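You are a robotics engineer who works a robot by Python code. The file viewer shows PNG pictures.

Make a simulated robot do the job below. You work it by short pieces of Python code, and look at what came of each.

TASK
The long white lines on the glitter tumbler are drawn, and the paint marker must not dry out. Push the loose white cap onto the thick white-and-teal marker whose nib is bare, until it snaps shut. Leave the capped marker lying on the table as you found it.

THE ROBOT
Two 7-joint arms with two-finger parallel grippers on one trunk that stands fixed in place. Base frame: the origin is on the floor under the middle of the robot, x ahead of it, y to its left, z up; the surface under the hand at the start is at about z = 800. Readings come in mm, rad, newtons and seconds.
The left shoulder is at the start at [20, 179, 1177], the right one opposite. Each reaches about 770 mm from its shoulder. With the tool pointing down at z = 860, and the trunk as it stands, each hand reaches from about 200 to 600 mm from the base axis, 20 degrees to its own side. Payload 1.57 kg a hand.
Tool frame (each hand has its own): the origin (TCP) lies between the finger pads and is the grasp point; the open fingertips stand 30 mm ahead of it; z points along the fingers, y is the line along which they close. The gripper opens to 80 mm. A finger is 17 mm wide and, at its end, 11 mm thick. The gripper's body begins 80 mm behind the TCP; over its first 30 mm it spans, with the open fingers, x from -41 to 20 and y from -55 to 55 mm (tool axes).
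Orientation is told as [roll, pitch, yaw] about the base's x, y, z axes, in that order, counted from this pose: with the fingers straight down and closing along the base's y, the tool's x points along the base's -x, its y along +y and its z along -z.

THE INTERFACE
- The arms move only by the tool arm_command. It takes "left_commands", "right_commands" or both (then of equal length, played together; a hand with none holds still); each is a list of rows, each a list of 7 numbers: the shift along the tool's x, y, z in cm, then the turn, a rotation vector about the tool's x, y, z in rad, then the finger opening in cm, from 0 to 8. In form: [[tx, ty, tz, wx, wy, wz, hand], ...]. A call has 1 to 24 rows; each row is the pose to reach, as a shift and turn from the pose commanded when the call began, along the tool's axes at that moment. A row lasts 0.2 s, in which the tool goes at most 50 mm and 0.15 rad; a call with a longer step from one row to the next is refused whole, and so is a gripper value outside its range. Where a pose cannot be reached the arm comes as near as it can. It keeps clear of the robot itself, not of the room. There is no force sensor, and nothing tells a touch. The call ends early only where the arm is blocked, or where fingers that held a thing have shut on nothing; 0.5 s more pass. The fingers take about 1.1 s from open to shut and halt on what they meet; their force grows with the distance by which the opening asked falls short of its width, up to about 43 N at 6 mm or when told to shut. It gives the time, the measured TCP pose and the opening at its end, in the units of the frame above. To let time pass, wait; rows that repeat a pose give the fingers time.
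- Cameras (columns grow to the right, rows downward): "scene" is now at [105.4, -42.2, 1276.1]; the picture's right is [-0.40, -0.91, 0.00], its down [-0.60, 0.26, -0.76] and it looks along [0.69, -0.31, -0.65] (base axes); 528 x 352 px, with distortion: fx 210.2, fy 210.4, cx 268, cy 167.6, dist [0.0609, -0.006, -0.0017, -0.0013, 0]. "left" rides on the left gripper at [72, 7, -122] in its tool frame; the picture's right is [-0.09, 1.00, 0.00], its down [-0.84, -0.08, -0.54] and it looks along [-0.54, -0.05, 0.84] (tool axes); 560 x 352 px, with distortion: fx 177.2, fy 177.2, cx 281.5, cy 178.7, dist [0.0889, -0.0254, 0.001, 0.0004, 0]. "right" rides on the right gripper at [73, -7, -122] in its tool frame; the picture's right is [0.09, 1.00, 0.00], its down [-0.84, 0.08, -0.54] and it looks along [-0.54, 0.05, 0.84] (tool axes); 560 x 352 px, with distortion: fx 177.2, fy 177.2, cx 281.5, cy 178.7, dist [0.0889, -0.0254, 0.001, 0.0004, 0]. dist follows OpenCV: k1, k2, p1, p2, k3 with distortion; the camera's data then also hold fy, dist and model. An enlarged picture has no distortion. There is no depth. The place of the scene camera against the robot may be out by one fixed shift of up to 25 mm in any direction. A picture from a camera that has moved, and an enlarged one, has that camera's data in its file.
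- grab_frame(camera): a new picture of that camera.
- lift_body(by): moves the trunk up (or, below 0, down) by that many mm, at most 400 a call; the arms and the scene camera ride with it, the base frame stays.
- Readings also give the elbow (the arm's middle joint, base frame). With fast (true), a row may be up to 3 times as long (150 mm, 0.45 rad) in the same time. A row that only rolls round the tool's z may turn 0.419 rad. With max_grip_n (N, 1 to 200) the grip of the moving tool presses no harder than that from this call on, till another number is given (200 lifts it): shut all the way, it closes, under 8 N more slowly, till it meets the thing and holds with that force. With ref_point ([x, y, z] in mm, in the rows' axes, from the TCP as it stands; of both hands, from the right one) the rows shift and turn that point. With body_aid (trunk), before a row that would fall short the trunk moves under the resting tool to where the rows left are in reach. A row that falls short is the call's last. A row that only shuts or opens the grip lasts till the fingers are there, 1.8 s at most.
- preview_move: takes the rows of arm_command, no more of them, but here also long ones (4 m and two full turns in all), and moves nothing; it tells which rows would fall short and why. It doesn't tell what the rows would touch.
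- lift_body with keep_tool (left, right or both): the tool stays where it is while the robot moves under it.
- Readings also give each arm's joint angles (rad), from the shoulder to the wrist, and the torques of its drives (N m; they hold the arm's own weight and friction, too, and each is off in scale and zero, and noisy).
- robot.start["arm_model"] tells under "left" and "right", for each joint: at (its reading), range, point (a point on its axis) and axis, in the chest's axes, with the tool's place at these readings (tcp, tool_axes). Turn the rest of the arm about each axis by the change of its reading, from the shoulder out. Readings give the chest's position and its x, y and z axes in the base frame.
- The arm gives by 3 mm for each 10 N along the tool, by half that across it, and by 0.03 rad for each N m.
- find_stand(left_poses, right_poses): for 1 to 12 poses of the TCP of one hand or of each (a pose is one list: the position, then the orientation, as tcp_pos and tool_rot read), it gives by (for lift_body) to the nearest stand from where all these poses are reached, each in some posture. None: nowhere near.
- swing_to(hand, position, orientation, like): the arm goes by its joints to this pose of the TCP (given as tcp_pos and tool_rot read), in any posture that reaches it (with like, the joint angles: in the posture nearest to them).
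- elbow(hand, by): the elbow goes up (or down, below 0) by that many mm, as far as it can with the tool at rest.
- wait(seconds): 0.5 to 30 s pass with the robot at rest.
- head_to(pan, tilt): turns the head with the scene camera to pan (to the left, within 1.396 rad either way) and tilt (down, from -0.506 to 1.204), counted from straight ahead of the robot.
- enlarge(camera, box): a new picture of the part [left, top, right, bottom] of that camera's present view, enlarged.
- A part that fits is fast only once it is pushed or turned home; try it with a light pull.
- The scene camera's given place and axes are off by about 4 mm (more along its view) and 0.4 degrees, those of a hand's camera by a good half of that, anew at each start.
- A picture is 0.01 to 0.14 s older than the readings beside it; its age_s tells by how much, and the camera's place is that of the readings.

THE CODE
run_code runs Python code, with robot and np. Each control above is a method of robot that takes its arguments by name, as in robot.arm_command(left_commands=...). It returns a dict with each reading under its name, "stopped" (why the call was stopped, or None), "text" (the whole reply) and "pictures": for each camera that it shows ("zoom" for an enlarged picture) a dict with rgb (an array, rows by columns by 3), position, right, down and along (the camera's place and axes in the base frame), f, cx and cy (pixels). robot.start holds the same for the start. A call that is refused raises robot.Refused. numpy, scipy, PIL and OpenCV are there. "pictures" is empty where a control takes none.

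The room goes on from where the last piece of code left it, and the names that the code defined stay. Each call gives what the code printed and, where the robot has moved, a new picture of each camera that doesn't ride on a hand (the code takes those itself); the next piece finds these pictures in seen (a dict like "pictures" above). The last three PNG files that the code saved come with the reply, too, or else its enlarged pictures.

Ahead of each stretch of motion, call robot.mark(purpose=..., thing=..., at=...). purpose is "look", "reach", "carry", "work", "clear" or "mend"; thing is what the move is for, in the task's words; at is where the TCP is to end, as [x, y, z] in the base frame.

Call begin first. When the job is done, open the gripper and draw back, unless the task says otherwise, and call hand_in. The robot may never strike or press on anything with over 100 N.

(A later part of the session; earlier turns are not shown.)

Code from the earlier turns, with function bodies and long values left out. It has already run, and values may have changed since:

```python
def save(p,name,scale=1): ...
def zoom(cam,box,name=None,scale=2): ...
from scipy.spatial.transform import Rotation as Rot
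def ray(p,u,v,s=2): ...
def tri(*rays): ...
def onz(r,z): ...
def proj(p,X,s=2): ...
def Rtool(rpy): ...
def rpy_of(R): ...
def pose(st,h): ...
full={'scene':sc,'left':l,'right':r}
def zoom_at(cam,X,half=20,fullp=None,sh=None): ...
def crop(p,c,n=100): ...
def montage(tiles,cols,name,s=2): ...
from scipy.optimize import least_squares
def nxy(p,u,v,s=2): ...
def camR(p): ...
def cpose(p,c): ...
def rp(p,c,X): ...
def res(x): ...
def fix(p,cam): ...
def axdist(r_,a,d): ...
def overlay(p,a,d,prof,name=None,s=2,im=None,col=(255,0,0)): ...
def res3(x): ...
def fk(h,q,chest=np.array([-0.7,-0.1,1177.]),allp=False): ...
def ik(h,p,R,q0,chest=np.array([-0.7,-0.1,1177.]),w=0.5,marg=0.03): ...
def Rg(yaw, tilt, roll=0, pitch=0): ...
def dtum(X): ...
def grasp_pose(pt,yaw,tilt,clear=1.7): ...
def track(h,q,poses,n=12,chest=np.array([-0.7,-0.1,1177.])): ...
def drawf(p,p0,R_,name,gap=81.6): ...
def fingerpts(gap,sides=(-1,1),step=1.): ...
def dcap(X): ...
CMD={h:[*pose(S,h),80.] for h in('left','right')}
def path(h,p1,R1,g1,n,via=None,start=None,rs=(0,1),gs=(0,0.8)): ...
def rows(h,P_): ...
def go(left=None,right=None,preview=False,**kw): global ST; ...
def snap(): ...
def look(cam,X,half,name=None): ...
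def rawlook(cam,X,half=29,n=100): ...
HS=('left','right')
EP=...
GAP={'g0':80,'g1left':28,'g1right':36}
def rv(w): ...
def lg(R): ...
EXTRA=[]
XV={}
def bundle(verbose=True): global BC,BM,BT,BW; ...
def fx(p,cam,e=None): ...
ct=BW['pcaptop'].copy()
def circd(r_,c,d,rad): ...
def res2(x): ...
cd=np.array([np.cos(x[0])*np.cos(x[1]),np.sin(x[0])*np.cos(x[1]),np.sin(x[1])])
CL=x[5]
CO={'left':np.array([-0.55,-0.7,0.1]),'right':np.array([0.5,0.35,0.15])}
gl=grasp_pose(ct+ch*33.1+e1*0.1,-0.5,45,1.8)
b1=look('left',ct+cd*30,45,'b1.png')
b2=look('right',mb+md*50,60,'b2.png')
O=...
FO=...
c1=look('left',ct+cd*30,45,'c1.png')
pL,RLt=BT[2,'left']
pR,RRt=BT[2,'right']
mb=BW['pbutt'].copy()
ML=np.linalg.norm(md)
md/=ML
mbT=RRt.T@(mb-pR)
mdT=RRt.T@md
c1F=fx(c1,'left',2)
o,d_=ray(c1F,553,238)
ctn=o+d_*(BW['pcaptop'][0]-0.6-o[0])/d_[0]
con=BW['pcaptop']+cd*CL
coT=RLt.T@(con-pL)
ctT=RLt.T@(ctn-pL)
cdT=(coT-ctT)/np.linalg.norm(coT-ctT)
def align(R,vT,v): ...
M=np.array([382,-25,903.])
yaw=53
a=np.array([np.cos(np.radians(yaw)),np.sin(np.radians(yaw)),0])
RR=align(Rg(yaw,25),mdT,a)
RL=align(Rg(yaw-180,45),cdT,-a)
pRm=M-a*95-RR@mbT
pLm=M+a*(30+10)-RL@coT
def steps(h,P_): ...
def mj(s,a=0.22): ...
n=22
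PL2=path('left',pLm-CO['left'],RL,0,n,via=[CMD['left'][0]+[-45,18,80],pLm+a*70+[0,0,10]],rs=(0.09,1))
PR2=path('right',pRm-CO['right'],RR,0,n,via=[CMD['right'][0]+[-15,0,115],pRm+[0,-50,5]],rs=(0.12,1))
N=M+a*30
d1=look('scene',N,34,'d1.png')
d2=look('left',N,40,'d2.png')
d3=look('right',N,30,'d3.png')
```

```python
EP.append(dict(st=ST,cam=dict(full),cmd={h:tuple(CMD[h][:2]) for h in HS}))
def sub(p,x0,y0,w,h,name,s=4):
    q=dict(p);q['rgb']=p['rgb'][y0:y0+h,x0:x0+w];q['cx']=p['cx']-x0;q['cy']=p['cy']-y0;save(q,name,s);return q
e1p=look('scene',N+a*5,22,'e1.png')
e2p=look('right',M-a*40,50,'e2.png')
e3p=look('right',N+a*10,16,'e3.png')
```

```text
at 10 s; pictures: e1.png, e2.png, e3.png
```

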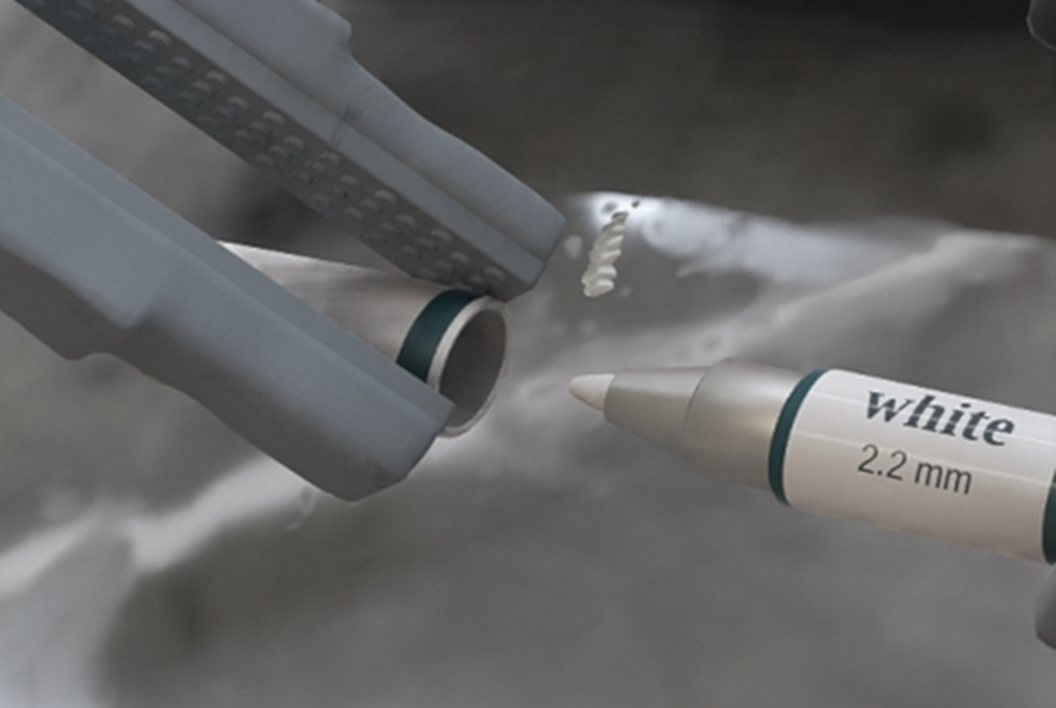

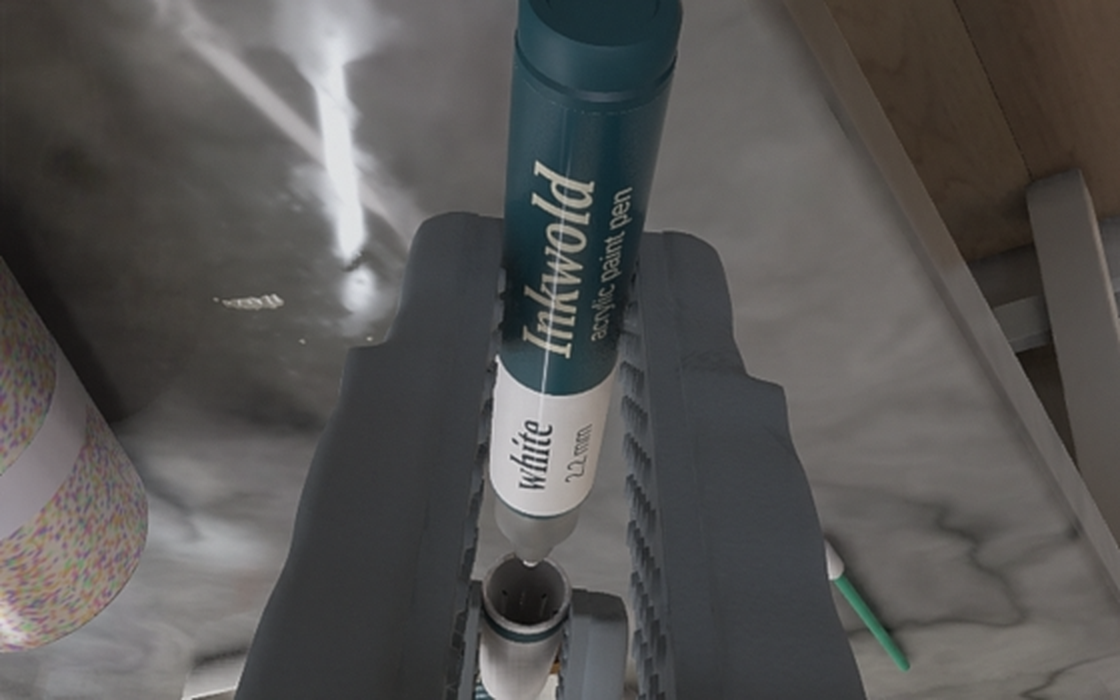

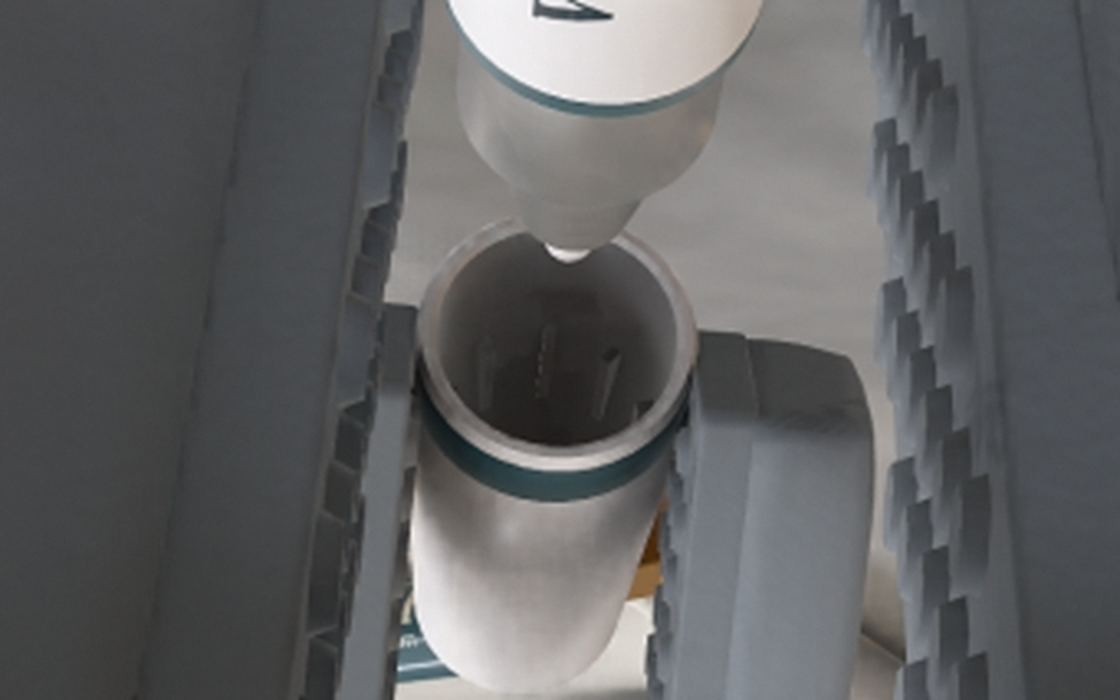

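```python
def frame_of(d):
    u=np.cross([0,0,1],d);u/=np.linalg.norm(u);return u,np.cross(d,u)
def dirof(y,p_): return np.array([np.cos(y)*np.cos(p_),np.sin(y)*np.cos(p_),np.sin(p_)])
TH=np.linspace(0,2*np.pi,72,endpoint=False)
def ringres(o,R,c,d,rad,XY):
    u,v=frame_of(d)
    def pj(th):
        q=(c+rad*(np.outer(np.cos(th),u)+np.outer(np.sin(th),v))-o)@R;return q[:,:2]/q[:,2:]
    Pp=pj(TH);th=TH[np.linalg.norm(XY[:,None]-Pp[None],axis=2).argmin(1)]
    for _ in range(3):
        p0=pj(th);tg=(pj(th+1e-4)-p0)/1e-4;th=th+np.clip(((XY-p0)*tg).sum(1)/(tg*tg).sum(1),-.1,.1)
    p0=pj(th);tg=pj(th+1e-4)-p0;tg/=np.linalg.norm(tg,axis=1)[:,None];dd=XY-p0
    return dd[:,0]*tg[:,1]-dd[:,1]*tg[:,0]
XV['xms']=np.array([8.25,58.2,92.5,124.9]);XV['xcs']=np.array([7.23,8.57,8.72,41.9,7.4,37,40.7])
def shape_prior(W,tool,cam): return np.r_[(W['xms']-[8.25,58.0,92.2,124.9])/[.2,.6,.6,.4],(W['xcs']-[7.23,8.57,8.72,41.9,7.4,37,40.7])/[.2,.2,.2,.4,1,2,2]]
def objfit(e,kind,key,items):
    its=[(c_,ft,np.array([nxy(p,u,v) for u,v in L])) for c_,p,ft,L in items]
    def fn(W,tool,cam):
        w=W[key];b=w[:3];d=dirof(w[3],w[4]);r_=[];ms=W['xms'];cs=W['xcs']
        rings={'w':(ms[1],ms[0]),'r':(ms[2],ms[0]),'in':(cs[3],cs[4]),'out':(cs[3]-.3,cs[2]),'bb':(cs[5],cs[2]),'bf':(cs[6],cs[2])}
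        points={'nib':ms[3],'nibc':ms[3]-1.2,'base':0}
        for c_,ft,XY in its:
            o,R=cam[e,c_]
            if ft in points:
                q=R.T@(b+d*points[ft]-o);r_.append((q[:2]/q[2]-XY[0])/.0008)
            elif ft in rings: r_.append(ringres(o,R,b+d*rings[ft][0],d,rings[ft][1],XY)/.001)
            else:
                for xy in XY:
                    ee=R@np.r_[xy,1];ee/=np.linalg.norm(ee);t,di=axdist((o,ee),b,d)
                    rad=ms[0] if kind=='m' else np.interp(t,[0,22,40],cs[:3])
                    r_.append([(abs(di)-rad)/np.linalg.norm(b+d*t-o)/.0012])
        return np.concatenate(r_)
    return fn
mi=[('scene',e1p,'nib',[(570,386)]),('scene',d1,'sil',[(705,354),(860,388),(680,444),(835,478),(1050,431),(1050,526)]),('scene',e1p,'sil',[(835,369),(1050,414),(795,509),(1040,561)]),
('scene',d1,'w',[(860,394),(846,421),(838,458)]),('scene',e1p,'r',[(822,374),(795,418),(783,465),(785,498)]),
('left',d2,'r',[(560,484),(585,499),(605,503),(635,494),(655,476)]),('left',d2,'w',[(585,548),(620,558),(650,547)]),
('right',d3,'w',[(520,15),(560,45),(605,55),(650,47),(685,22)]),('right',e3p,'r',[(470,38),(530,88),(605,105),(680,91),(735,52)]),('right',d3,'sil',[(497,60),(491,180),(688,70),(668,180)]),
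('right',e3p,'nibc',[(568,245)]),('right',e2p,'sil',[(511,110),(665,115),(505,210),(649,210)])]
ci=[('scene',e1p,'in',[(488,308),(502,325),(500,365),(480,408),(440,380),(452,345),(470,317)]),('scene',e1p,'out',[(508,320),(506,365),(452,436)]),
('scene',e1p,'bb',[(443,291),(415,323),(398,360)]),('scene',e1p,'bf',[(478,297),(448,326),(430,365)]),('scene',e1p,'sil',[(225,241),(320,259),(400,278)]),
('right',e3p,'in',[(440,325),(455,385),(500,430),(555,446),(620,430),(665,385),(677,330),(655,275),(470,265)]),('right',e3p,'out',[(419,335),(697,340),(470,238),(660,255)]),
('right',e3p,'bf',[(460,432),(510,463),(555,471),(620,458),(660,430)]),('right',e3p,'bb',[(450,455),(500,489),(555,501),(620,486),(660,458)]),('right',e3p,'sil',[(412,540),(415,610),(650,520),(625,605)]),
('left',d2,'base',[(543,130)]),('left',d2,'sil',[(630,125),(645,200),(457,170),(471,250)]),('left',d2,'bb',[(520,352),(550,368),(580,371),(615,360),(640,338)]),('left',d2,'bf',[(545,378),(575,383),(615,373)])]
XV['xm3']=np.r_[M-a*95,np.radians(53),0];XV['xc3']=np.r_[M+a*82,np.radians(53-180),0]
EXTRA[:]=[shape_prior,objfit(3,'m','xm3',mi),objfit(3,'c','xc3',ci)]
GAP['g3left']=16
FO+=[(3,'scene','left',-1,-1,nxy(e1p,455,403),'g3left'),(3,'scene','left',-1,1,nxy(e1p,531,287),'g3left'),(3,'right','left',1,-1,nxy(e3p,699,331),'g3left'),(3,'right','left',1,1,nxy(e3p,417,306),'g3left'),(3,'left','left',1,1,nxy(d2,655,238),'g3left')]
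print(proj(e2p,BW['pspot']))
O.append((3,'right','spot',nxy(e2p,302,341),0.001))
s=bundle();print(BW['xms'],BW['xcs'])
def report(e,km,kc):
    wm,wc=BW[km],BW[kc];dm,dc=dirof(*wm[3:]),dirof(*wc[3:]);u,v=frame_of(dm);B=np.array([dm,u,v])
    mouth=wc[:3]+dc*BW['xcs'][3]
    print('mouth in marker frame',B@(mouth-wm[:3]),'cap axis (deg)',57.3*(B@-dc)[1:])
    pL,RLt=BT[e,'left'];pR,RRt=BT[e,'right']
    print('marker in tool',RRt.T@(wm[:3]-pR),100*RRt.T@dm,'cap in tool',RLt.T@(wc[:3]-pL),RLt.T@(mouth-pL),100*RLt.T@dc)
    uc,vc=frame_of(dc);print('pad corners in cap frame',[np.array([dc,uc,vc])@(pL+RLt@[x_,0,30]-wc[:3]) for x_ in(8.3,-8.3)])
    return wm[:3].copy(),dm,wc[:3].copy(),dc,mouth
mB,mD,cB,cD,mouth=report(3,'xm3','xc3');print(100*mdT,100*cdT)
print(EXTRA[1](BW,BT,BC),EXTRA[2](BW,BT,BC))
```

```text
[307.87 347.44]
cost 108.45075819654132 290 max 2.1127823254470477 329
mleft [ 0.69 -0.29  1.7 ] [ 0.07 -0.01  0.17] sd [0.33 0.28 0.57]
cleft [-0.61 -0.49  0.21] [-0.04  0.09  0.  ] sd [0.35 0.35 0.32]
t3left [ 0.54 -0.22 -0.36] [-0.03  0.02 -0.04] sd [0.27 0.27 0.29]
mright [-1.72  2.56  2.66] [ 0.17 -0.02 -0.33] sd [0.32 0.3  0.5 ]
cright [-0.03  0.53 -0.05] [-0.04 -0.01  0.01] sd [0.35 0.34 0.33]
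t3right [ 0.79 -0.08  0.62] [-0.04  0.02 -0.01] sd [0.27 0.3  0.29]
pnib [ 545.14 -278.07  808.54] [] sd [0.57 0.44 0.52]
pcaptop [550.78  65.36 806.57] [] sd [0.61 0.26 0.45]
ppearl [ 638.26 -218.77  801.6 ] [] sd [0.76 0.5  0.79]
psteel [ 609.45 -201.14  800.5 ] [] sd [0.66 0.36 0.54]
plid [714.74  60.   807.18] [] sd [0.86 0.44 0.59]
pspot [500.02  22.02 799.35] [] sd [0.46 0.27 0.48]
pbutt [ 440.3  -210.02  807.98] [] sd [0.41 0.31 0.63]
xms [ 8.27 57.76 91.75] [7174.54] sd [0.07 0.37 0.34]
xcs [7.24 8.57 8.68] [2399.58  420.1  2103.48 2348.73] sd [0.1  0.12 0.09]
xm3 [ 323.45 -101.85  902.55] [52.85 -0.3 ] sd [0.38 0.44 0.49]
xc3 [433.11  42.12 901.82] [-127.9    -1.42] sd [0.41 0.41 0.41]
[  8.27  57.76  91.75 125.21] [ 7.24  8.57  8.68 41.88  7.33 36.71 40.99]
mouth in marker frame [139.13   0.08  -1.03] cap axis (deg) [-0.74  1.72]
marker in tool [42.16  0.14  6.41] [-90.37  -0.34  42.82] cap in tool [30.33  0.09  2.29] [ 0.36  0.11 31.54] [-71.56   0.05  69.85]
pad corners in cap frame [array([35.12, -0.11, -4.44]), array([47.  , -0.12,  7.15])]
[-90.57   0.    42.39] [-73.48   1.67  67.81]
[-0.06 -0.71  0.19 -0.01 -0.09 -0.31 -0.69 -0.35  0.12  0.39  0.36 -0.22
  0.28  0.04  0.02 -0.06 -0.46 -0.35 -0.04  0.29  0.67 -0.02  0.42  0.25
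 -0.84 -0.31 -0.02  0.16  0.22  0.17 -0.24 -0.89 -0.09  0.14 -0.16 -0.21
 -0.08  0.23 -0.1   0.28  1.01  0.56 -0.96 -0.02 -0.58  0.17  1.25] [-0.15  0.75  0.3  -0.04  0.37  0.23 -0.33  0.28 -0.57  0.12 -0.39  0.07
 -0.08 -0.25 -0.15 -0.06  0.12 -0.17 -0.6   0.04  0.37 -0.17 -0.43  0.06
  0.18 -0.22 -0.5   0.31  0.43  0.19 -0.23 -0.26  0.24 -0.14 -0.04  0.23
  0.49  0.26  0.12 -0.22 -0.09 -0.4   0.07 -0.28 -1.3   0.08 -1.22  0.18
 -0.6  -0.59  0.86  1.27 -1.21 -0.25  0.43  0.66  0.51 -0.21 -0.14  0.3 ]
at 10 s; pictures: none, as the robot has not moved
```

```python
def left_target(tm,mB,mD,cD,mouth):
    # commanded left pose that puts the cap's mouth on the marker's axis at tm
    Rn=align(np.eye(3),cD,-mD);p,R,_=CMD['left']
    return mB+mD*tm+Rn@(p-mouth),Rn@R
p1,R1=left_target(110,mB,mD,cD,mouth)
robot.mark(purpose='work',thing='push the white cap onto the thick marker',at=[float(v) for v in p1-mD*15])
go(path('left',p1,R1,0,7,via=[p1+mD*20],rs=(0,0.6)))
snap()
def look(cam,X,half,name=None):
    if cam=='scene': o,R=BC[0,'scene']
    else:
        p,Rt=CMD[cam][0]+CO[cam],CMD[cam][1];o=p+Rt@BM[cam][0];R=Rt@BM[cam][1]
    def st_(p):
        q=dict(p);q['position']=o;q['right'],q['down'],q['along']=R.T;return q
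    fp=st_(full[cam]);u,v=proj(fp,X,1);H,W=fp['rgb'].shape[:2];hw=half*W/H
    l_=int(np.clip(u-hw,0,W-2*hw-1));t_=int(np.clip(v-half,0,H-2*half-1))
    return st_(zoom(cam,[l_,t_,int(l_+2*hw),int(t_+2*half)],name))
N=mB+mD*108
f1=look('scene',N-mD*8,22,'f1.png');f2=look('left',N+mD*8,34,'f2.png');f3=look('right',N,22,'f3.png')
```

```text
stopped None
t: 12.0
left_tcp_pos: [402.1, 3.4, 924.3]
left_tool_rot: [-0.003, -0.778, -2.22]
left_finger_gap: 15.9
left_joint angles: [1.342, 0.478, -1.545, 1.255, 2.189, -1.379, -1.571]
left_joint torques: [14.89, -0.48, 4.13, -0.59, 0.67, -0.16, -0.03]
left_elbow: [287.5, 290.1, 1114.2]
right_tcp_pos: [344.2, -73.6, 925.7]
right_tool_rot: [-0.002, -0.438, 0.926]
right_finger_gap: 15.3
right_joint angles: [1.148, 0.942, -1.34, 2.306, -2.007, 1.246, -2.719]
right_joint torques: [9.3, 1.65, 3.87, 0.04, -0.19, -0.3, 0.03]
right_elbow: [198.9, -396.1, 1101.5]
left joints allow a turn about the tool's z of: [1.396, -4.887]
trunk travel left (down, up): [-230.0, 340.0]
chest position: [-0.7, -0.1, 1176.8]
chest axes: [[1.0, 0.0, 0.0], [0.0, 1.0, -0.0001], [0.0, 0.0001, 1.0]]
head pan, tilt: [-0.417, 0.712]
left err [-1.73 -0.34  0.37] [-0.05  0.18 -0.1 ]
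right err [-0.73  0.28 -1.  ] [-0.05 -0.09  0.01]
at 12 s; pictures: scene, f1.png, f2.png, f3.png
```

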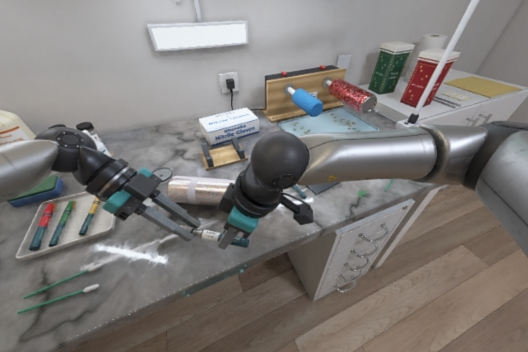

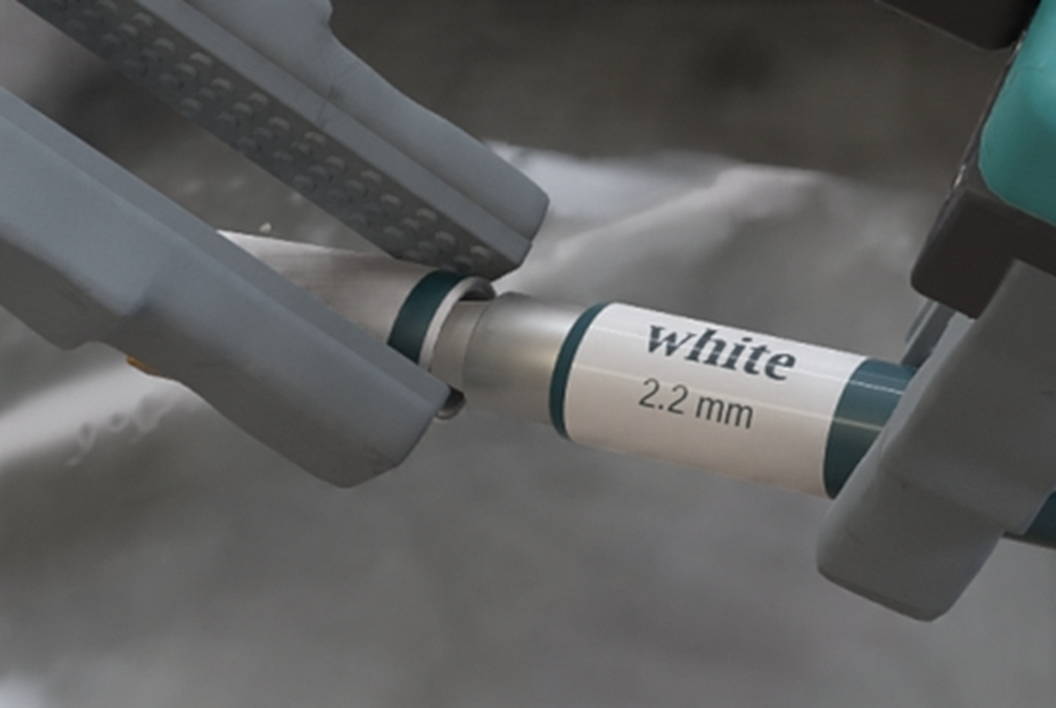

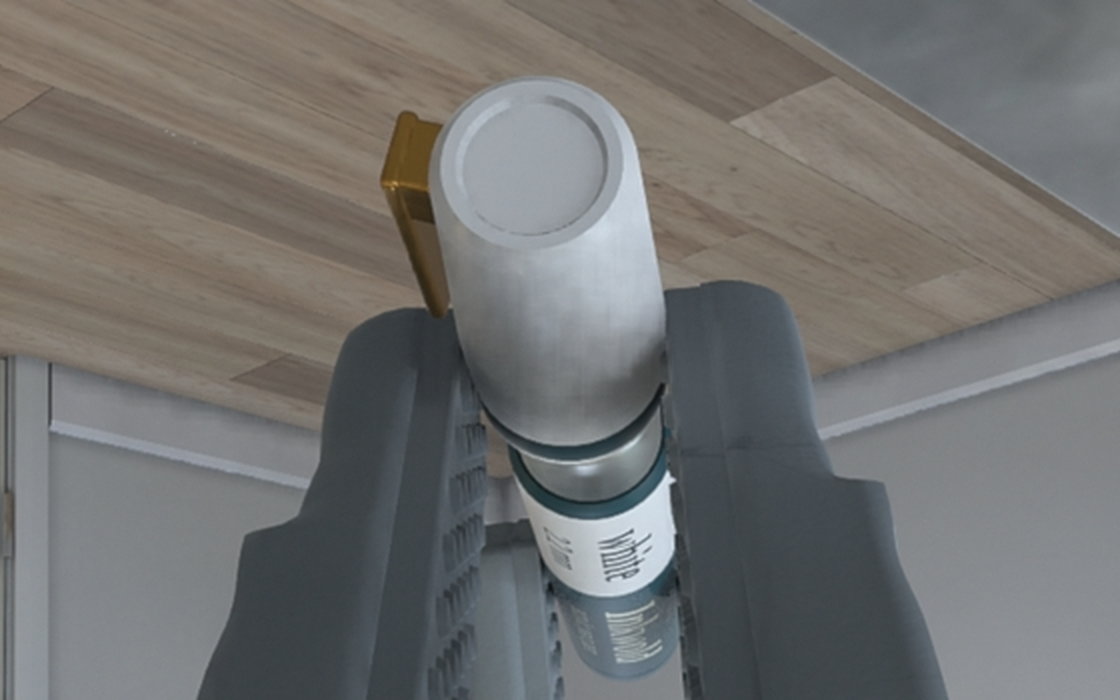

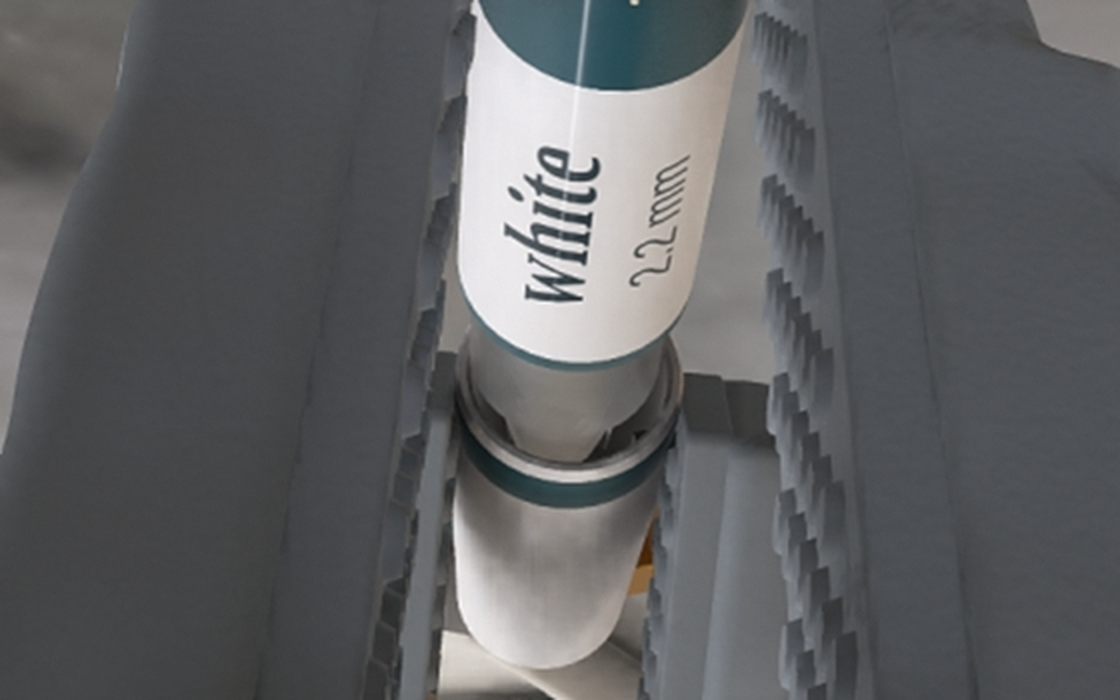

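```python
EP.append(dict(st=ST,cam=dict(full),cmd={h:tuple(CMD[h][:2]) for h in HS}))
mi4=[('scene',f1,'sil',[(620,304),(860,356),(580,445),(820,497)]),('scene',f1,'w',[(862,362),(836,410),(823,465)]),('scene',f1,'r',[(606,307),(578,352),(565,400),(567,433)]),
('left',f2,'r',[(520,480),(555,510),(592,518),(635,505),(660,480)]),('left',f2,'w',[(565,583),(605,597),(650,582)]),
('right',f3,'w',[(500,40),(550,78),(615,91),(680,78),(725,45)]),('right',f3,'r',[(485,327),(530,355),(580,364),(630,355),(670,328)]),('right',f3,'sil',[(467,100),(459,260),(728,100),(703,250)])]
ci4=[('scene',f1,'bb',[(435,272),(406,302),(388,341)]),('scene',f1,'bf',[(466,278),(438,308),(419,358)]),('scene',f1,'out',[(492,288),(443,419)]),('scene',f1,'in',[(472,290),(445,320),(431,366)]),('scene',f1,'sil',[(225,230),(320,245),(400,261)]),
('right',f3,'in',[(490,425),(525,455),(570,464),(620,451),(655,418),(669,375)]),('right',f3,'out',[(455,375),(684,378)]),('right',f3,'bf',[(485,448),(525,476),(568,483),(620,472),(660,442)]),('right',f3,'bb',[(480,470),(520,498),(568,507),(620,495),(655,468)]),('right',f3,'sil',[(453,515),(456,590),(651,520),(622,610)]),
('left',f2,'base',[(532,164)]),('left',f2,'sil',[(636,160),(654,250),(432,210),(450,310)]),('left',f2,'bb',[(505,426),(540,443),(575,446),(615,434),(645,408)]),('left',f2,'bf',[(535,454),(575,460),(620,446)])]
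XV['xm4']=BW['xm3'].copy();XV['xc4']=np.r_[mB+mD*152,np.radians(53-180),0]
def rigid(e0,e1,k0,k1,h):
    def fn(W,tool,cam):
        o=[]
        for e,k in((e0,k0),(e1,k1)):
            p,R=tool[e,h];o.append(np.r_[R.T@(W[k][:3]-p)/.1,R.T@dirof(*W[k][3:])/.002])
        return o[0]-o[1]
    return fn
def still(W,tool,cam): return np.r_[(tool[3,'right'][0]-tool[4,'right'][0])/.1,lg(tool[3,'right'][1]@tool[4,'right'][1].T)/.001]
EXTRA+=[objfit(4,'m','xm4',mi4),objfit(4,'c','xc4',ci4),rigid(3,4,'xm3','xm4','right'),rigid(3,4,'xc3','xc4','left'),still]
FO+=[(4,'scene','left',-1,-1,nxy(f1,451,389),'g3left'),(4,'right','left',1,-1,nxy(f3,685,373),'g3left'),(4,'right','left',1,1,nxy(f3,457,353),'g3left'),(4,'left','left',1,1,nxy(f2,665,291),'g3left')]
s=bundle(False);print(s.cost*2,np.abs(s.fun).max())
report(3,'xm3','xc3');mB,mD,cB,cD,mouth=report(4,'xm4','xc4')
for u,v in[(594,304),(558,433),(512,292),(470,402)]: print(np.array(axdist(ray(fx(f1,'scene'),u,v),mB,mD)))
```

```text
142.20122760126117 2.1709337266402904
mouth in marker frame [139.13   0.08  -0.99] cap axis (deg) [-0.74  1.83]
marker in tool [42.11  0.11  6.4 ] [-90.33  -0.33  42.89] cap in tool [30.33  0.1   2.25] [ 0.41  0.12 31.54] [-71.46   0.06  69.96]
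pad corners in cap frame [array([35.16, -0.12, -4.42]), array([47.02, -0.12,  7.19])]
mouth in marker frame [109.86   0.62  -0.49] cap axis (deg) [-0.16  0.24]
marker in tool [42.1   0.09  6.38] [-90.36  -0.32  42.85] cap in tool [30.33  0.01  2.25] [ 0.43  0.02 31.56] [-71.42   0.02  69.99]
pad corners in cap frame [array([35.16, -0.03, -4.4 ]), array([47.02, -0.  ,  7.22])]
[94.59 -7.69]
[94.23  7.76]
[105.51  -7.04]
[106.52   6.49]
at 12 s; pictures: none, as the robot has not moved
```

```python
REF=(mB.copy(),mD.copy(),cD.copy(),mouth.copy())
def lt(tm,g=0): return [*left_target(tm,*REF),g]
robot.mark(purpose='work',thing='push the white cap onto the thick marker until it snaps shut',at=[float(v) for v in lt(94.5)[0]])
TQ0={h:np.array(ST[h+'_joint torques']) for h in HS}
go([lt(t) for t in (108.5,106,103,100,97,94,91,88.5,86.5,86)])
def state():
    for h in HS:
        p,R=pose(ST,h);u,v=frame_of(mD);print(h,'deflection',np.array([mD,u,v])@(p-CMD[h][0]-(BT[4,h][0]-EP[4]['cmd'][h][0])),'dtorque',np.array(ST[h+'_joint torques'])-TQ0[h])
state();snap()
N=mB+mD*95
g1=look('scene',N,22,'g1.png');g2=look('left',N+mD*8,34,'g2.png');g3=look('right',N,22,'g3.png')
```

```text
stopped None
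t: 14.1
left_tcp_pos: [396.6, -7.8, 923.8]
left_tool_rot: [-0.005, -0.753, -2.208]
left_finger_gap: 15.9
left_joint angles: [1.368, 0.48, -1.587, 1.319, 2.185, -1.319, -1.517]
left_joint torques: [13.2, -8.29, 5.52, 5.75, 4.24, 0.11, 0.07]
left_elbow: [286.8, 287.3, 1120.3]
right_tcp_pos: [340.8, -78.3, 925.7]
right_tool_rot: [0.003, -0.411, 0.924]
right_finger_gap: 15.3
right_joint angles: [1.155, 0.951, -1.34, 2.311, -1.984, 1.267, -2.724]
right_joint torques: [11.66, -3.6, 6.3, -0.73, -1.7, -3.93, 0.09]
right_elbow: [196.3, -399.8, 1104.6]
left joints allow a turn about the tool's z of: [1.571, -4.887]
trunk travel left (down, up): [-230.0, 340.0]
chest position: [0.7, -0.1, 1175.6]
chest axes: [[1.0, 0.0, 0.0], [0.0, 1.0, 0.0], [0.0, 0.0, 1.0]]
head pan, tilt: [-0.417, 0.712]
left err [ 6.68  7.73 -0.66] [ 1.33 -0.75  0.35]
right err [-4.13 -4.42 -1.  ] [-1.13  1.05  0.01]
left deflection [11.24 -1.4  -0.92] dtorque [-1.69 -7.81  1.39  6.34  3.57  0.27  0.1 ]
right deflection [-6.18  0.41 -0.48] dtorque [ 2.36 -5.25  2.43 -0.77 -1.51 -3.63  0.06]
at 14 s; pictures: scene, g1.png, g2.png, g3.png
```

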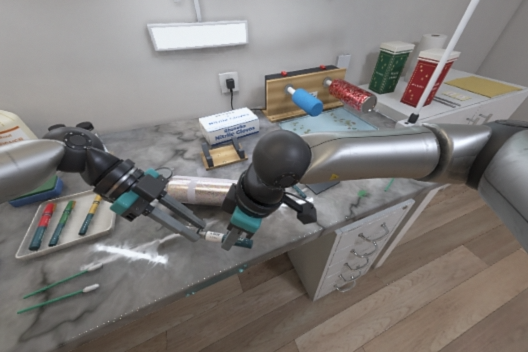

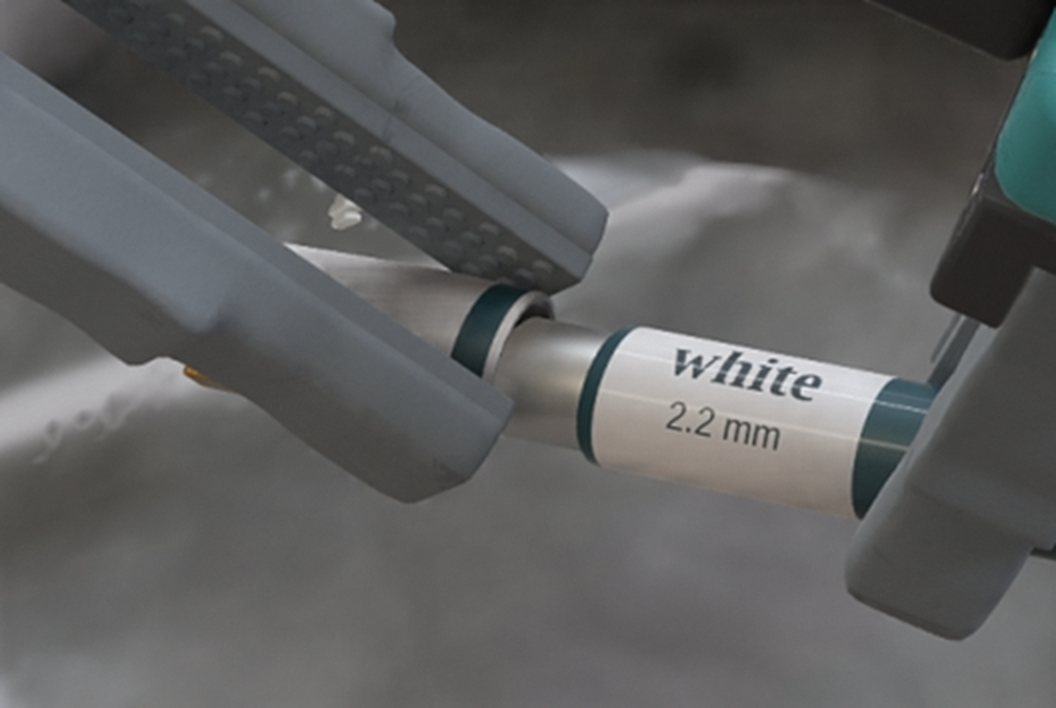

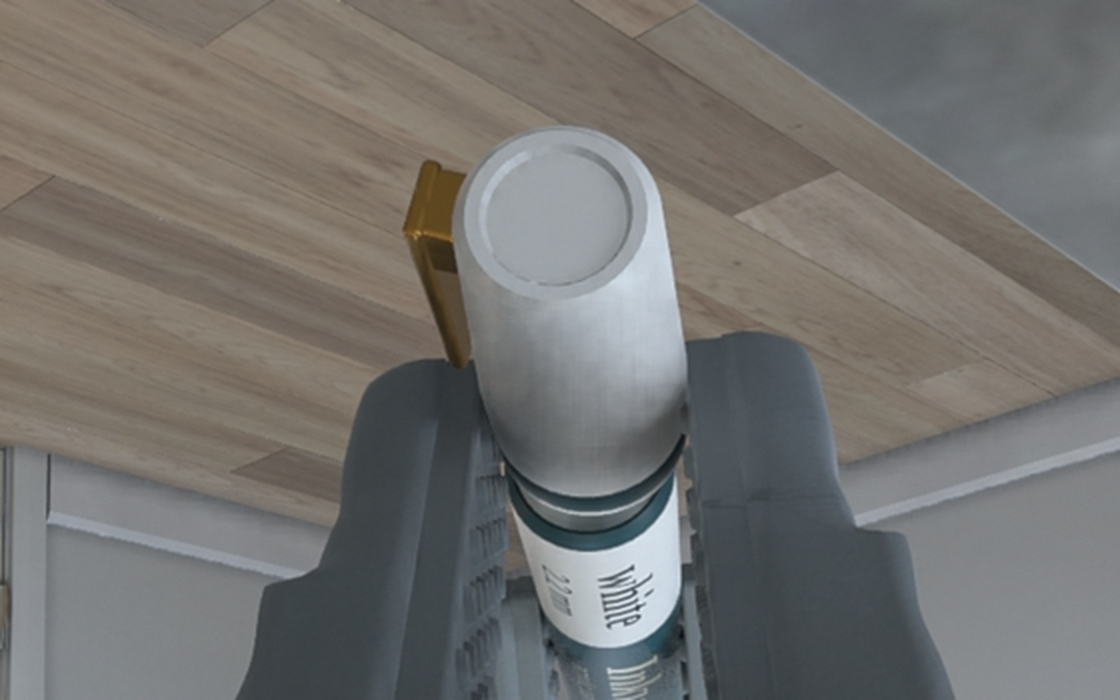

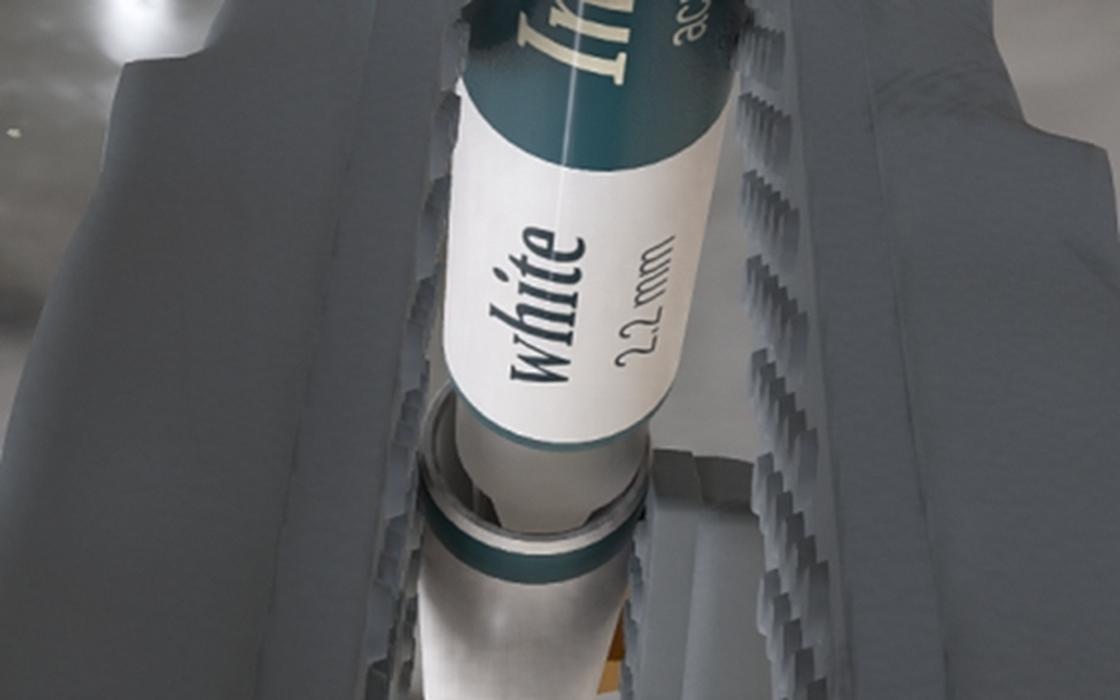

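```python
def wrench(h,st,t0):
    q=np.array(st[h+'_joint angles']);p,R=fk(h,q);p=p+R@[0,0,26];J=[]
    for i in range(7):
        q2=q.copy();q2[i]+=1e-5;p2,R2=fk(h,q2);J.append((p2+R2@[0,0,26]-p)/1e-5/1000)
    F_=np.linalg.lstsq(np.array(J),np.array(st[h+'_joint torques'])-t0,rcond=None)[0];u,v=frame_of(mD)
    return np.array([mD,u,v])@F_
for h in HS: print(h,'pushes with',wrench(h,ST,TQ0[h]))
# in-hand poses (unchanged in the pictures) and quick fit of the left hand against the right
def inhand(e,k,h):
    p,R=BT[e,h];return R.T@(BW[k][:3]-p),R.T@dirof(*BW[k][3:])
IM=inhand(4,'xm4','right');IC=inhand(4,'xc4','left');ms=BW['xms'].copy();cs=BW['xcs'].copy()
RINGS={'w':('m',ms[1],ms[0]),'r':('m',ms[2],ms[0]),'in':('c',cs[3],cs[4]),'out':('c',cs[3]-.3,cs[2]),'bb':('c',cs[5],cs[2]),'bf':('c',cs[6],cs[2])}
def quick(items):
    its=[(c_,ft,np.array([nxy(p,u,v) for u,v in L])) for c_,p,ft,L in items]
    def un(x):
        T={}
        for i,h in enumerate(HS):
            p,R=pose(ST,h);T[h]=(p+x[6*i:6*i+3],rv(x[6*i+3:6*i+6])@R)
        cam={h:(T[h][0]+T[h][1]@BM[h][0],T[h][1]@BM[h][1]) for h in HS};cam['scene']=(BC[4,'scene'][0]+x[12:15],BC[4,'scene'][1])
        ob={'m':(T['right'][0]+T['right'][1]@(IM[0]+x[15:18]),T['right'][1]@rv(x[18:21])@IM[1]),'c':(T['left'][0]+T['left'][1]@(IC[0]+x[21:24]),T['left'][1]@rv(x[24:27])@IC[1])}
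        return cam,ob
    def f(x):
        cam,ob=un(x);r_=[x/np.array(([1]*3+[.002]*3)*2+[2]*3+([1]*3+[.01]*3)*2)]
        for c_,ft,XY in its:
            o,R=cam[c_]
            if ft in('top','butt'):
                q=R.T@(ob['c' if ft=='top' else 'm'][0]-o);r_.append((q[:2]/q[2]-XY[0])/.0008)
            elif ft in RINGS:
                k,t,rad=RINGS[ft];b,d=ob[k];r_.append(ringres(o,R,b+d*t,d,rad,XY)/.001)
            else:
                b,d=ob[ft[0]]
                for xy in XY:
                    ee=R@np.r_[xy,1];ee/=np.linalg.norm(ee);t,di=axdist((o,ee),b,d)
                    rad=ms[0] if ft[0]=='m' else np.interp(t,[0,22,40],cs[:3]);r_.append([(abs(di)-rad)/np.linalg.norm(b+d*t-o)/.0012])
        return np.concatenate(r_)
    s=least_squares(f,np.zeros(27),x_scale='jac');cam,ob=un(s.x);u,v=frame_of(ob['m'][1]);B=np.array([ob['m'][1],u,v])
    off=B@(ob['c'][0]+ob['c'][1]*cs[3]-ob['m'][0]);ang=57.3*(B@-ob['c'][1])[1:]
    print('chi',round(2*s.cost,1),len(s.fun)-27,'mouth',off,'axis',ang,'slip m',s.x[15:18],57.3*s.x[18:21],'c',s.x[21:24],57.3*s.x[24:27])
    global QX,QO;QX=s.x;QO=ob
    return off,ang
quick([('scene',g1,'msil',[(650,327),(885,375),(610,469),(850,518)]),('scene',g1,'w',[(889,381),(864,430),(852,485)]),('scene',g1,'r',[(634,330),(606,375),(593,425),(596,458)]),
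('scene',g1,'bb',[(497,285),(468,315),(451,355)]),('scene',g1,'bf',[(528,291),(501,321),(482,372)]),('scene',g1,'csil',[(290,242),(380,257),(460,273)]),('scene',g1,'out',[(553,304)]),
('left',g2,'top',[(555,214)]),('left',g2,'r',[(525,520),(555,544),(592,551),(635,538),(665,508)]),('left',g2,'w',[(565,637),(605,648),(650,632)]),('left',g2,'bb',[(528,476),(563,493),(598,496),(638,484),(668,458)]),
('right',g3,'w',[(485,120),(535,158),(600,171),(665,158),(710,125)]),('right',g3,'r',[(470,407),(515,435),(565,444),(615,435),(655,408)]),
('right',g3,'in',[(432,445),(450,495),(490,526),(535,534),(585,522),(620,490)]),('right',g3,'out',[(419,440),(436,395)]),('right',g3,'bf',[(450,518),(490,547),(533,555),(585,544),(625,514)]),('right',g3,'bb',[(445,545),(485,573),(533,582),(585,570),(620,543)]),('right',g3,'csil',[(419,610),(423,680),(614,600),(594,680)])]);
```

```text
left pushes with [-17.97   1.61   3.77]
right pushes with [19.88  0.2  -3.7 ]
chi 22.3 68 mouth [106.03  -1.03   0.96] axis [0.37 3.14] slip m [-0.13  0.11  0.2 ] [ 0.05 -0.    0.11] c [0.04 0.27 0.04] [0.17 0.09 0.17]
at 14 s; pictures: none, as the robot has not moved
```

```python
U,V=frame_of(REF[1])
def lt(tm,du=0,dv=0,g=0):
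    p,R=left_target0(tm);return [p+U*du+V*dv,R,g]
_p,_R=CMD['left'][0].copy(),CMD['left'][1].copy()
def left_target0(tm): return _p+REF[1]*(tm-86),_R
robot.mark(purpose='mend',thing='white cap caught on the marker\'s collar: ease off and centre it',at=[float(v) for v in lt(107,0.3,-0.25)[0]])
go(path('left',*lt(107,0.3,-0.25),5))
state();snap()
N=mB+mD*100
h1=look('scene',N,22,'h1.png');h2=look('left',N+mD*8,34,'h2.png');h3=look('right',N,16,'h3.png')
for h in HS: print(h,'pushes with',wrench(h,ST,TQ0[h]))
```

```text
stopped None
t: 15.4
left_tcp_pos: [402.3, -0.2, 923.6]
left_tool_rot: [-0.004, -0.786, -2.212]
left_finger_gap: 15.9
left_joint angles: [1.353, 0.476, -1.566, 1.26, 2.208, -1.361, -1.569]
left_joint torques: [15.15, -0.23, 4.32, -0.23, 0.74, -0.23, -0.01]
left_elbow: [286.3, 287.5, 1117.3]
right_tcp_pos: [345.3, -72.6, 926.3]
right_tool_rot: [-0.002, -0.438, 0.926]
right_finger_gap: 15.3
right_joint angles: [1.15, 0.941, -1.339, 2.304, -2.005, 1.246, -2.719]
right_joint torques: [8.58, 1.43, 3.73, 0.24, -0.26, -0.47, -0.01]
right_elbow: [200.4, -397.5, 1104.1]
left joints allow a turn about the tool's z of: [1.571, -4.887]
trunk travel left (down, up): [-230.0, 340.0]
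chest position: [0.8, -0.1, 1175.6]
chest axes: [[1.0, 0.0, -0.0001], [0.0, 1.0, 0.0], [0.0001, 0.0, 1.0]]
head pan, tilt: [-0.417, 0.712]
left err [-0.07 -1.59 -0.49] [-0.21  0.35  0.16]
right err [ 0.37  1.28 -0.4 ] [-0.05 -0.09  0.01]
left deflection [-0.25 -1.65 -0.82] dtorque [ 0.26  0.25  0.19  0.36  0.07 -0.07  0.02]
right deflection [1.08 0.27 0.16] dtorque [-0.72 -0.22 -0.14  0.2  -0.07 -0.17 -0.04]
left pushes with [0.2  0.96 1.18]
right pushes with [ 0.66  0.63 -1.21]
at 15 s; pictures: scene, h1.png, h2.png, h3.png
```

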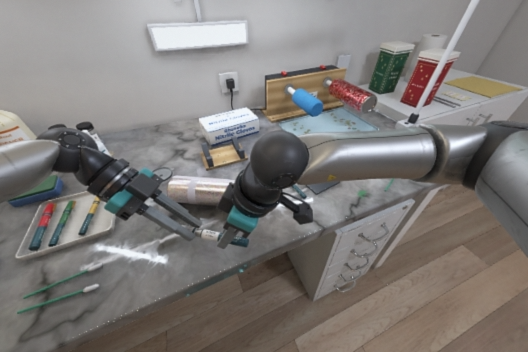

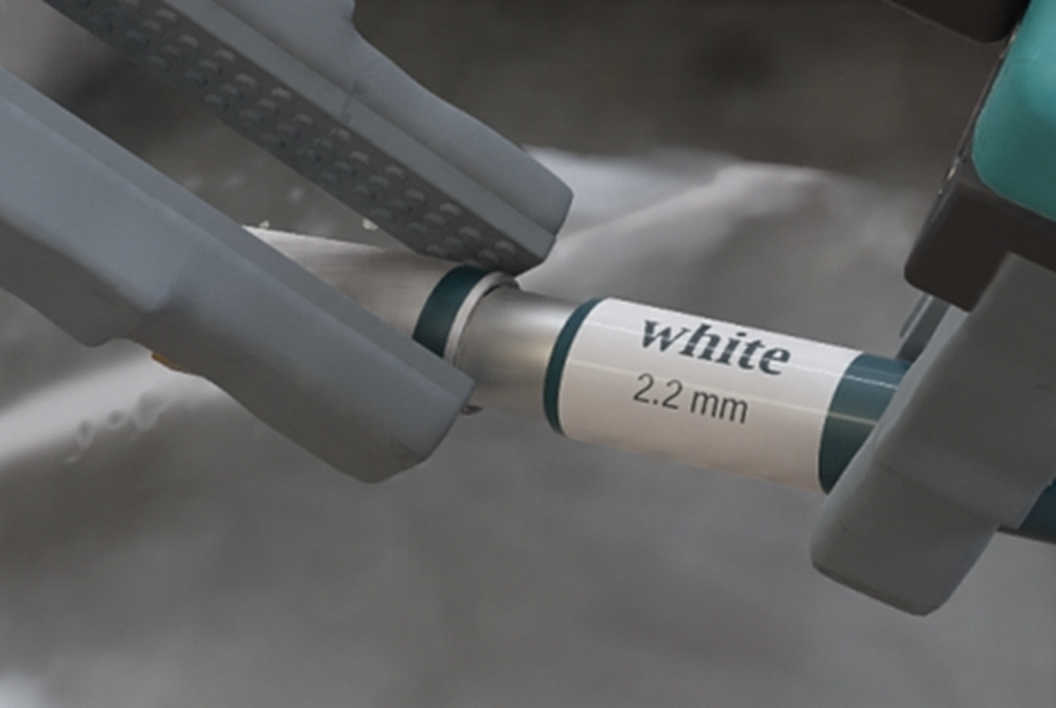

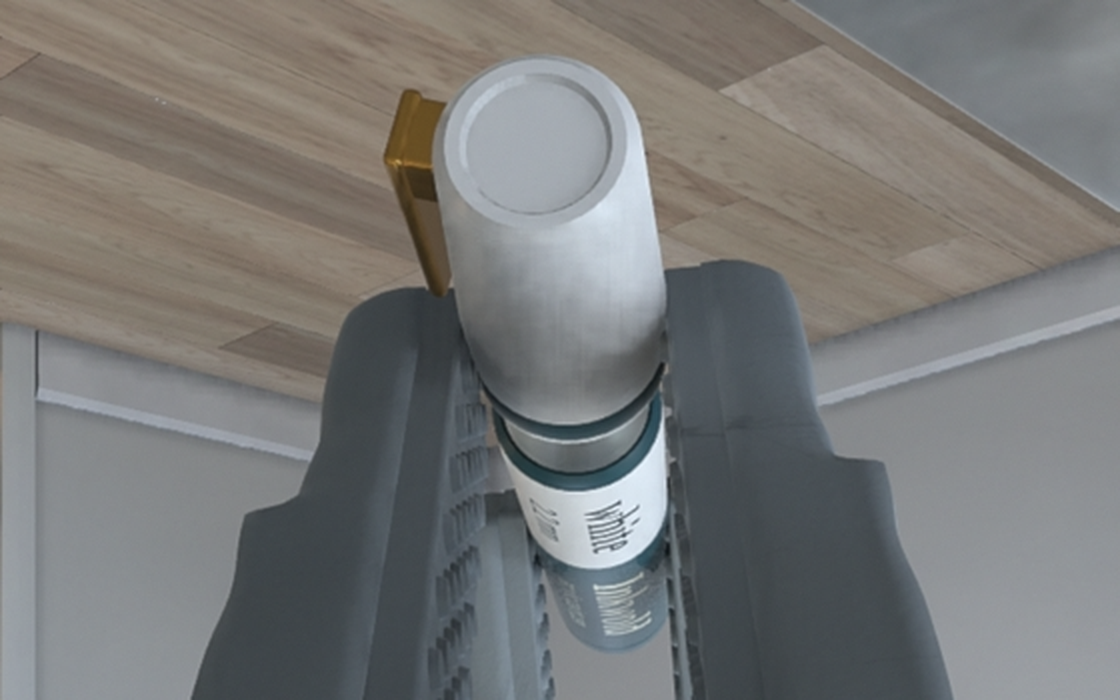

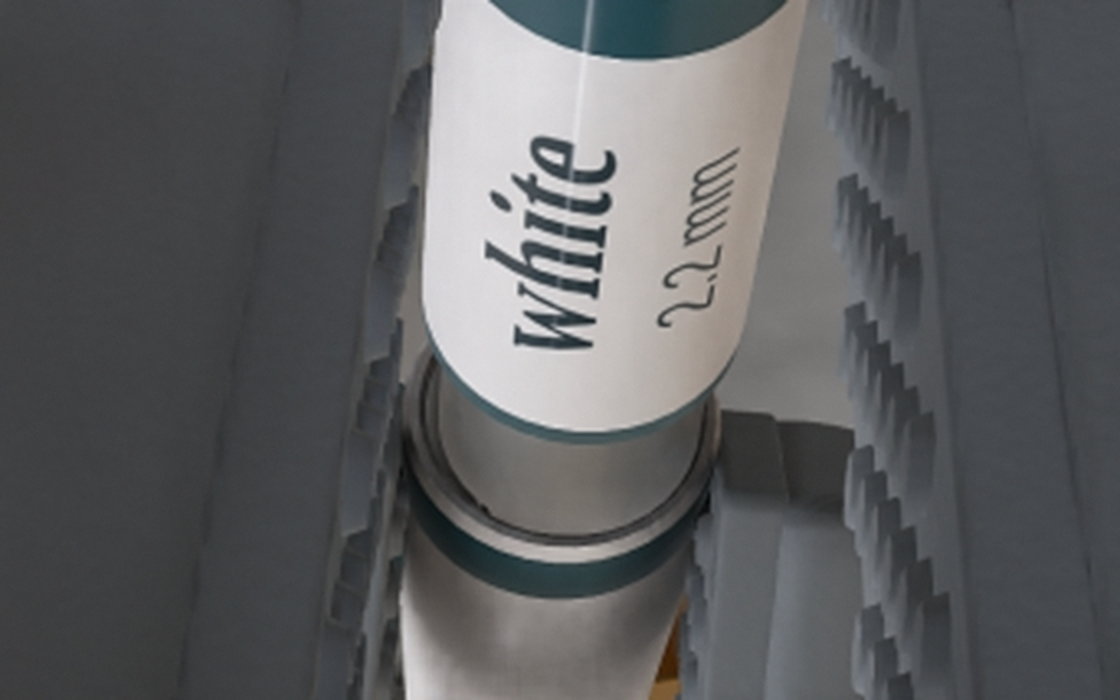

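```python
quick([('scene',h1,'msil',[(614,298),(854,350),(574,439),(814,491)]),('scene',h1,'w',[(856,356),(830,404),(818,459)]),('scene',h1,'r',[(600,301),(572,346),(559,394),(561,427)]),
('scene',h1,'bb',[(460,266),(431,296),(413,336)]),('scene',h1,'bf',[(490,272),(463,302),(443,354)]),('scene',h1,'csil',[(250,226),(340,240),(420,255)]),('scene',h1,'out',[(517,284),(470,414)]),
('left',h2,'top',[(536,143)]),('left',h2,'r',[(505,450),(540,482),(578,490),(620,478),(648,450)]),('left',h2,'w',[(555,559),(592,569),(638,554)]),('left',h2,'bb',[(508,405),(543,422),(578,425),(618,413),(648,387)]),
('right',h3,'w',[(510,19),(570,49),(635,59),(710,50),(770,17)]),('right',h3,'r',[(450,368),(510,415),(585,432),(660,416),(715,375)]),('right',h3,'msil',[(432,100),(422,290),(785,100),(752,290)]),
('right',h3,'in',[(421,415),(440,480),(490,527),(560,545),(630,528),(685,475)]),('right',h3,'out',[(403,420),(720,430),(420,362)]),('right',h3,'bf',[(440,510),(495,550),(558,563),(630,547),(685,505)]),('right',h3,'bb',[(435,545),(495,586),(557,598),(625,583),(675,545)]),('right',h3,'csil',[(403,680),(680,620),(663,685)])]);
```

```text
chi 33.6 73 mouth [106.6   -0.46  -0.54] axis [0.1  0.09] slip m [-0.1  -0.08 -0.27] [-0.04  0.29 -0.07] c [ 0.1   0.32 -0.24] [0.15 0.09 0.16]
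at 15 s; pictures: none, as the robot has not moved
```

```python
robot.mark(purpose='work',thing='push the white cap onto the thick marker until it snaps shut',at=[float(v) for v in lt(94.5,0.7,0.3)[0]])
go([lt(107,0.7,0.3),lt(106.2,0.7,0.3),lt(105.2,0.7,0.3),lt(104.4,0.7,0.3)])
state();snap()
i1=look('scene',N,22,'i1.png');i2=look('left',N+mD*8,34,'i2.png');i3=look('right',N,16,'i3.png')
for h in HS: print(h,'pushes with',wrench(h,ST,TQ0[h]))
```

```text
stopped None
t: 16.3
left_tcp_pos: [400.7, -1.1, 926.3]
left_tool_rot: [-0.003, -0.781, -2.214]
left_finger_gap: 15.9
left_joint angles: [1.354, 0.482, -1.564, 1.272, 2.204, -1.358, -1.56]
left_joint torques: [14.92, -0.27, 4.25, 0.94, 0.94, -0.18, 0.04]
left_elbow: [285.4, 290.3, 1119.6]
right_tcp_pos: [344.3, -73.3, 926.3]
right_tool_rot: [0.002, -0.435, 0.924]
right_finger_gap: 15.3
right_joint angles: [1.15, 0.941, -1.339, 2.306, -2.002, 1.248, -2.721]
right_joint torques: [10.16, 1.31, 4.23, -0.07, -0.4, -0.53, 0.01]
right_elbow: [200.4, -397.5, 1104.1]
left joints allow a turn about the tool's z of: [1.571, -4.887]
trunk travel left (down, up): [-230.0, 340.0]
chest position: [0.7, -0.1, 1175.6]
chest axes: [[1.0, 0.0, 0.0], [0.0, 1.0, 0.0], [0.0, 0.0, 1.0]]
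head pan, tilt: [-0.417, 0.712]
left err [ 0.22 -0.66  1.64] [-0.    0.14  0.08]
right err [-0.63  0.58 -0.4 ] [-0.06  0.18 -0.01]
left deflection [ 0.65 -1.32  1.32] dtorque [ 0.03  0.21  0.12  1.53  0.27 -0.02  0.07]
right deflection [-0.08  0.64  0.15] dtorque [ 0.86 -0.34  0.36 -0.11 -0.21 -0.23 -0.02]
left pushes with [-0.89  2.74  2.06]
right pushes with [ 1.32 -0.41  0.87]
at 16 s; pictures: scene, i1.png, i2.png, i3.png
```

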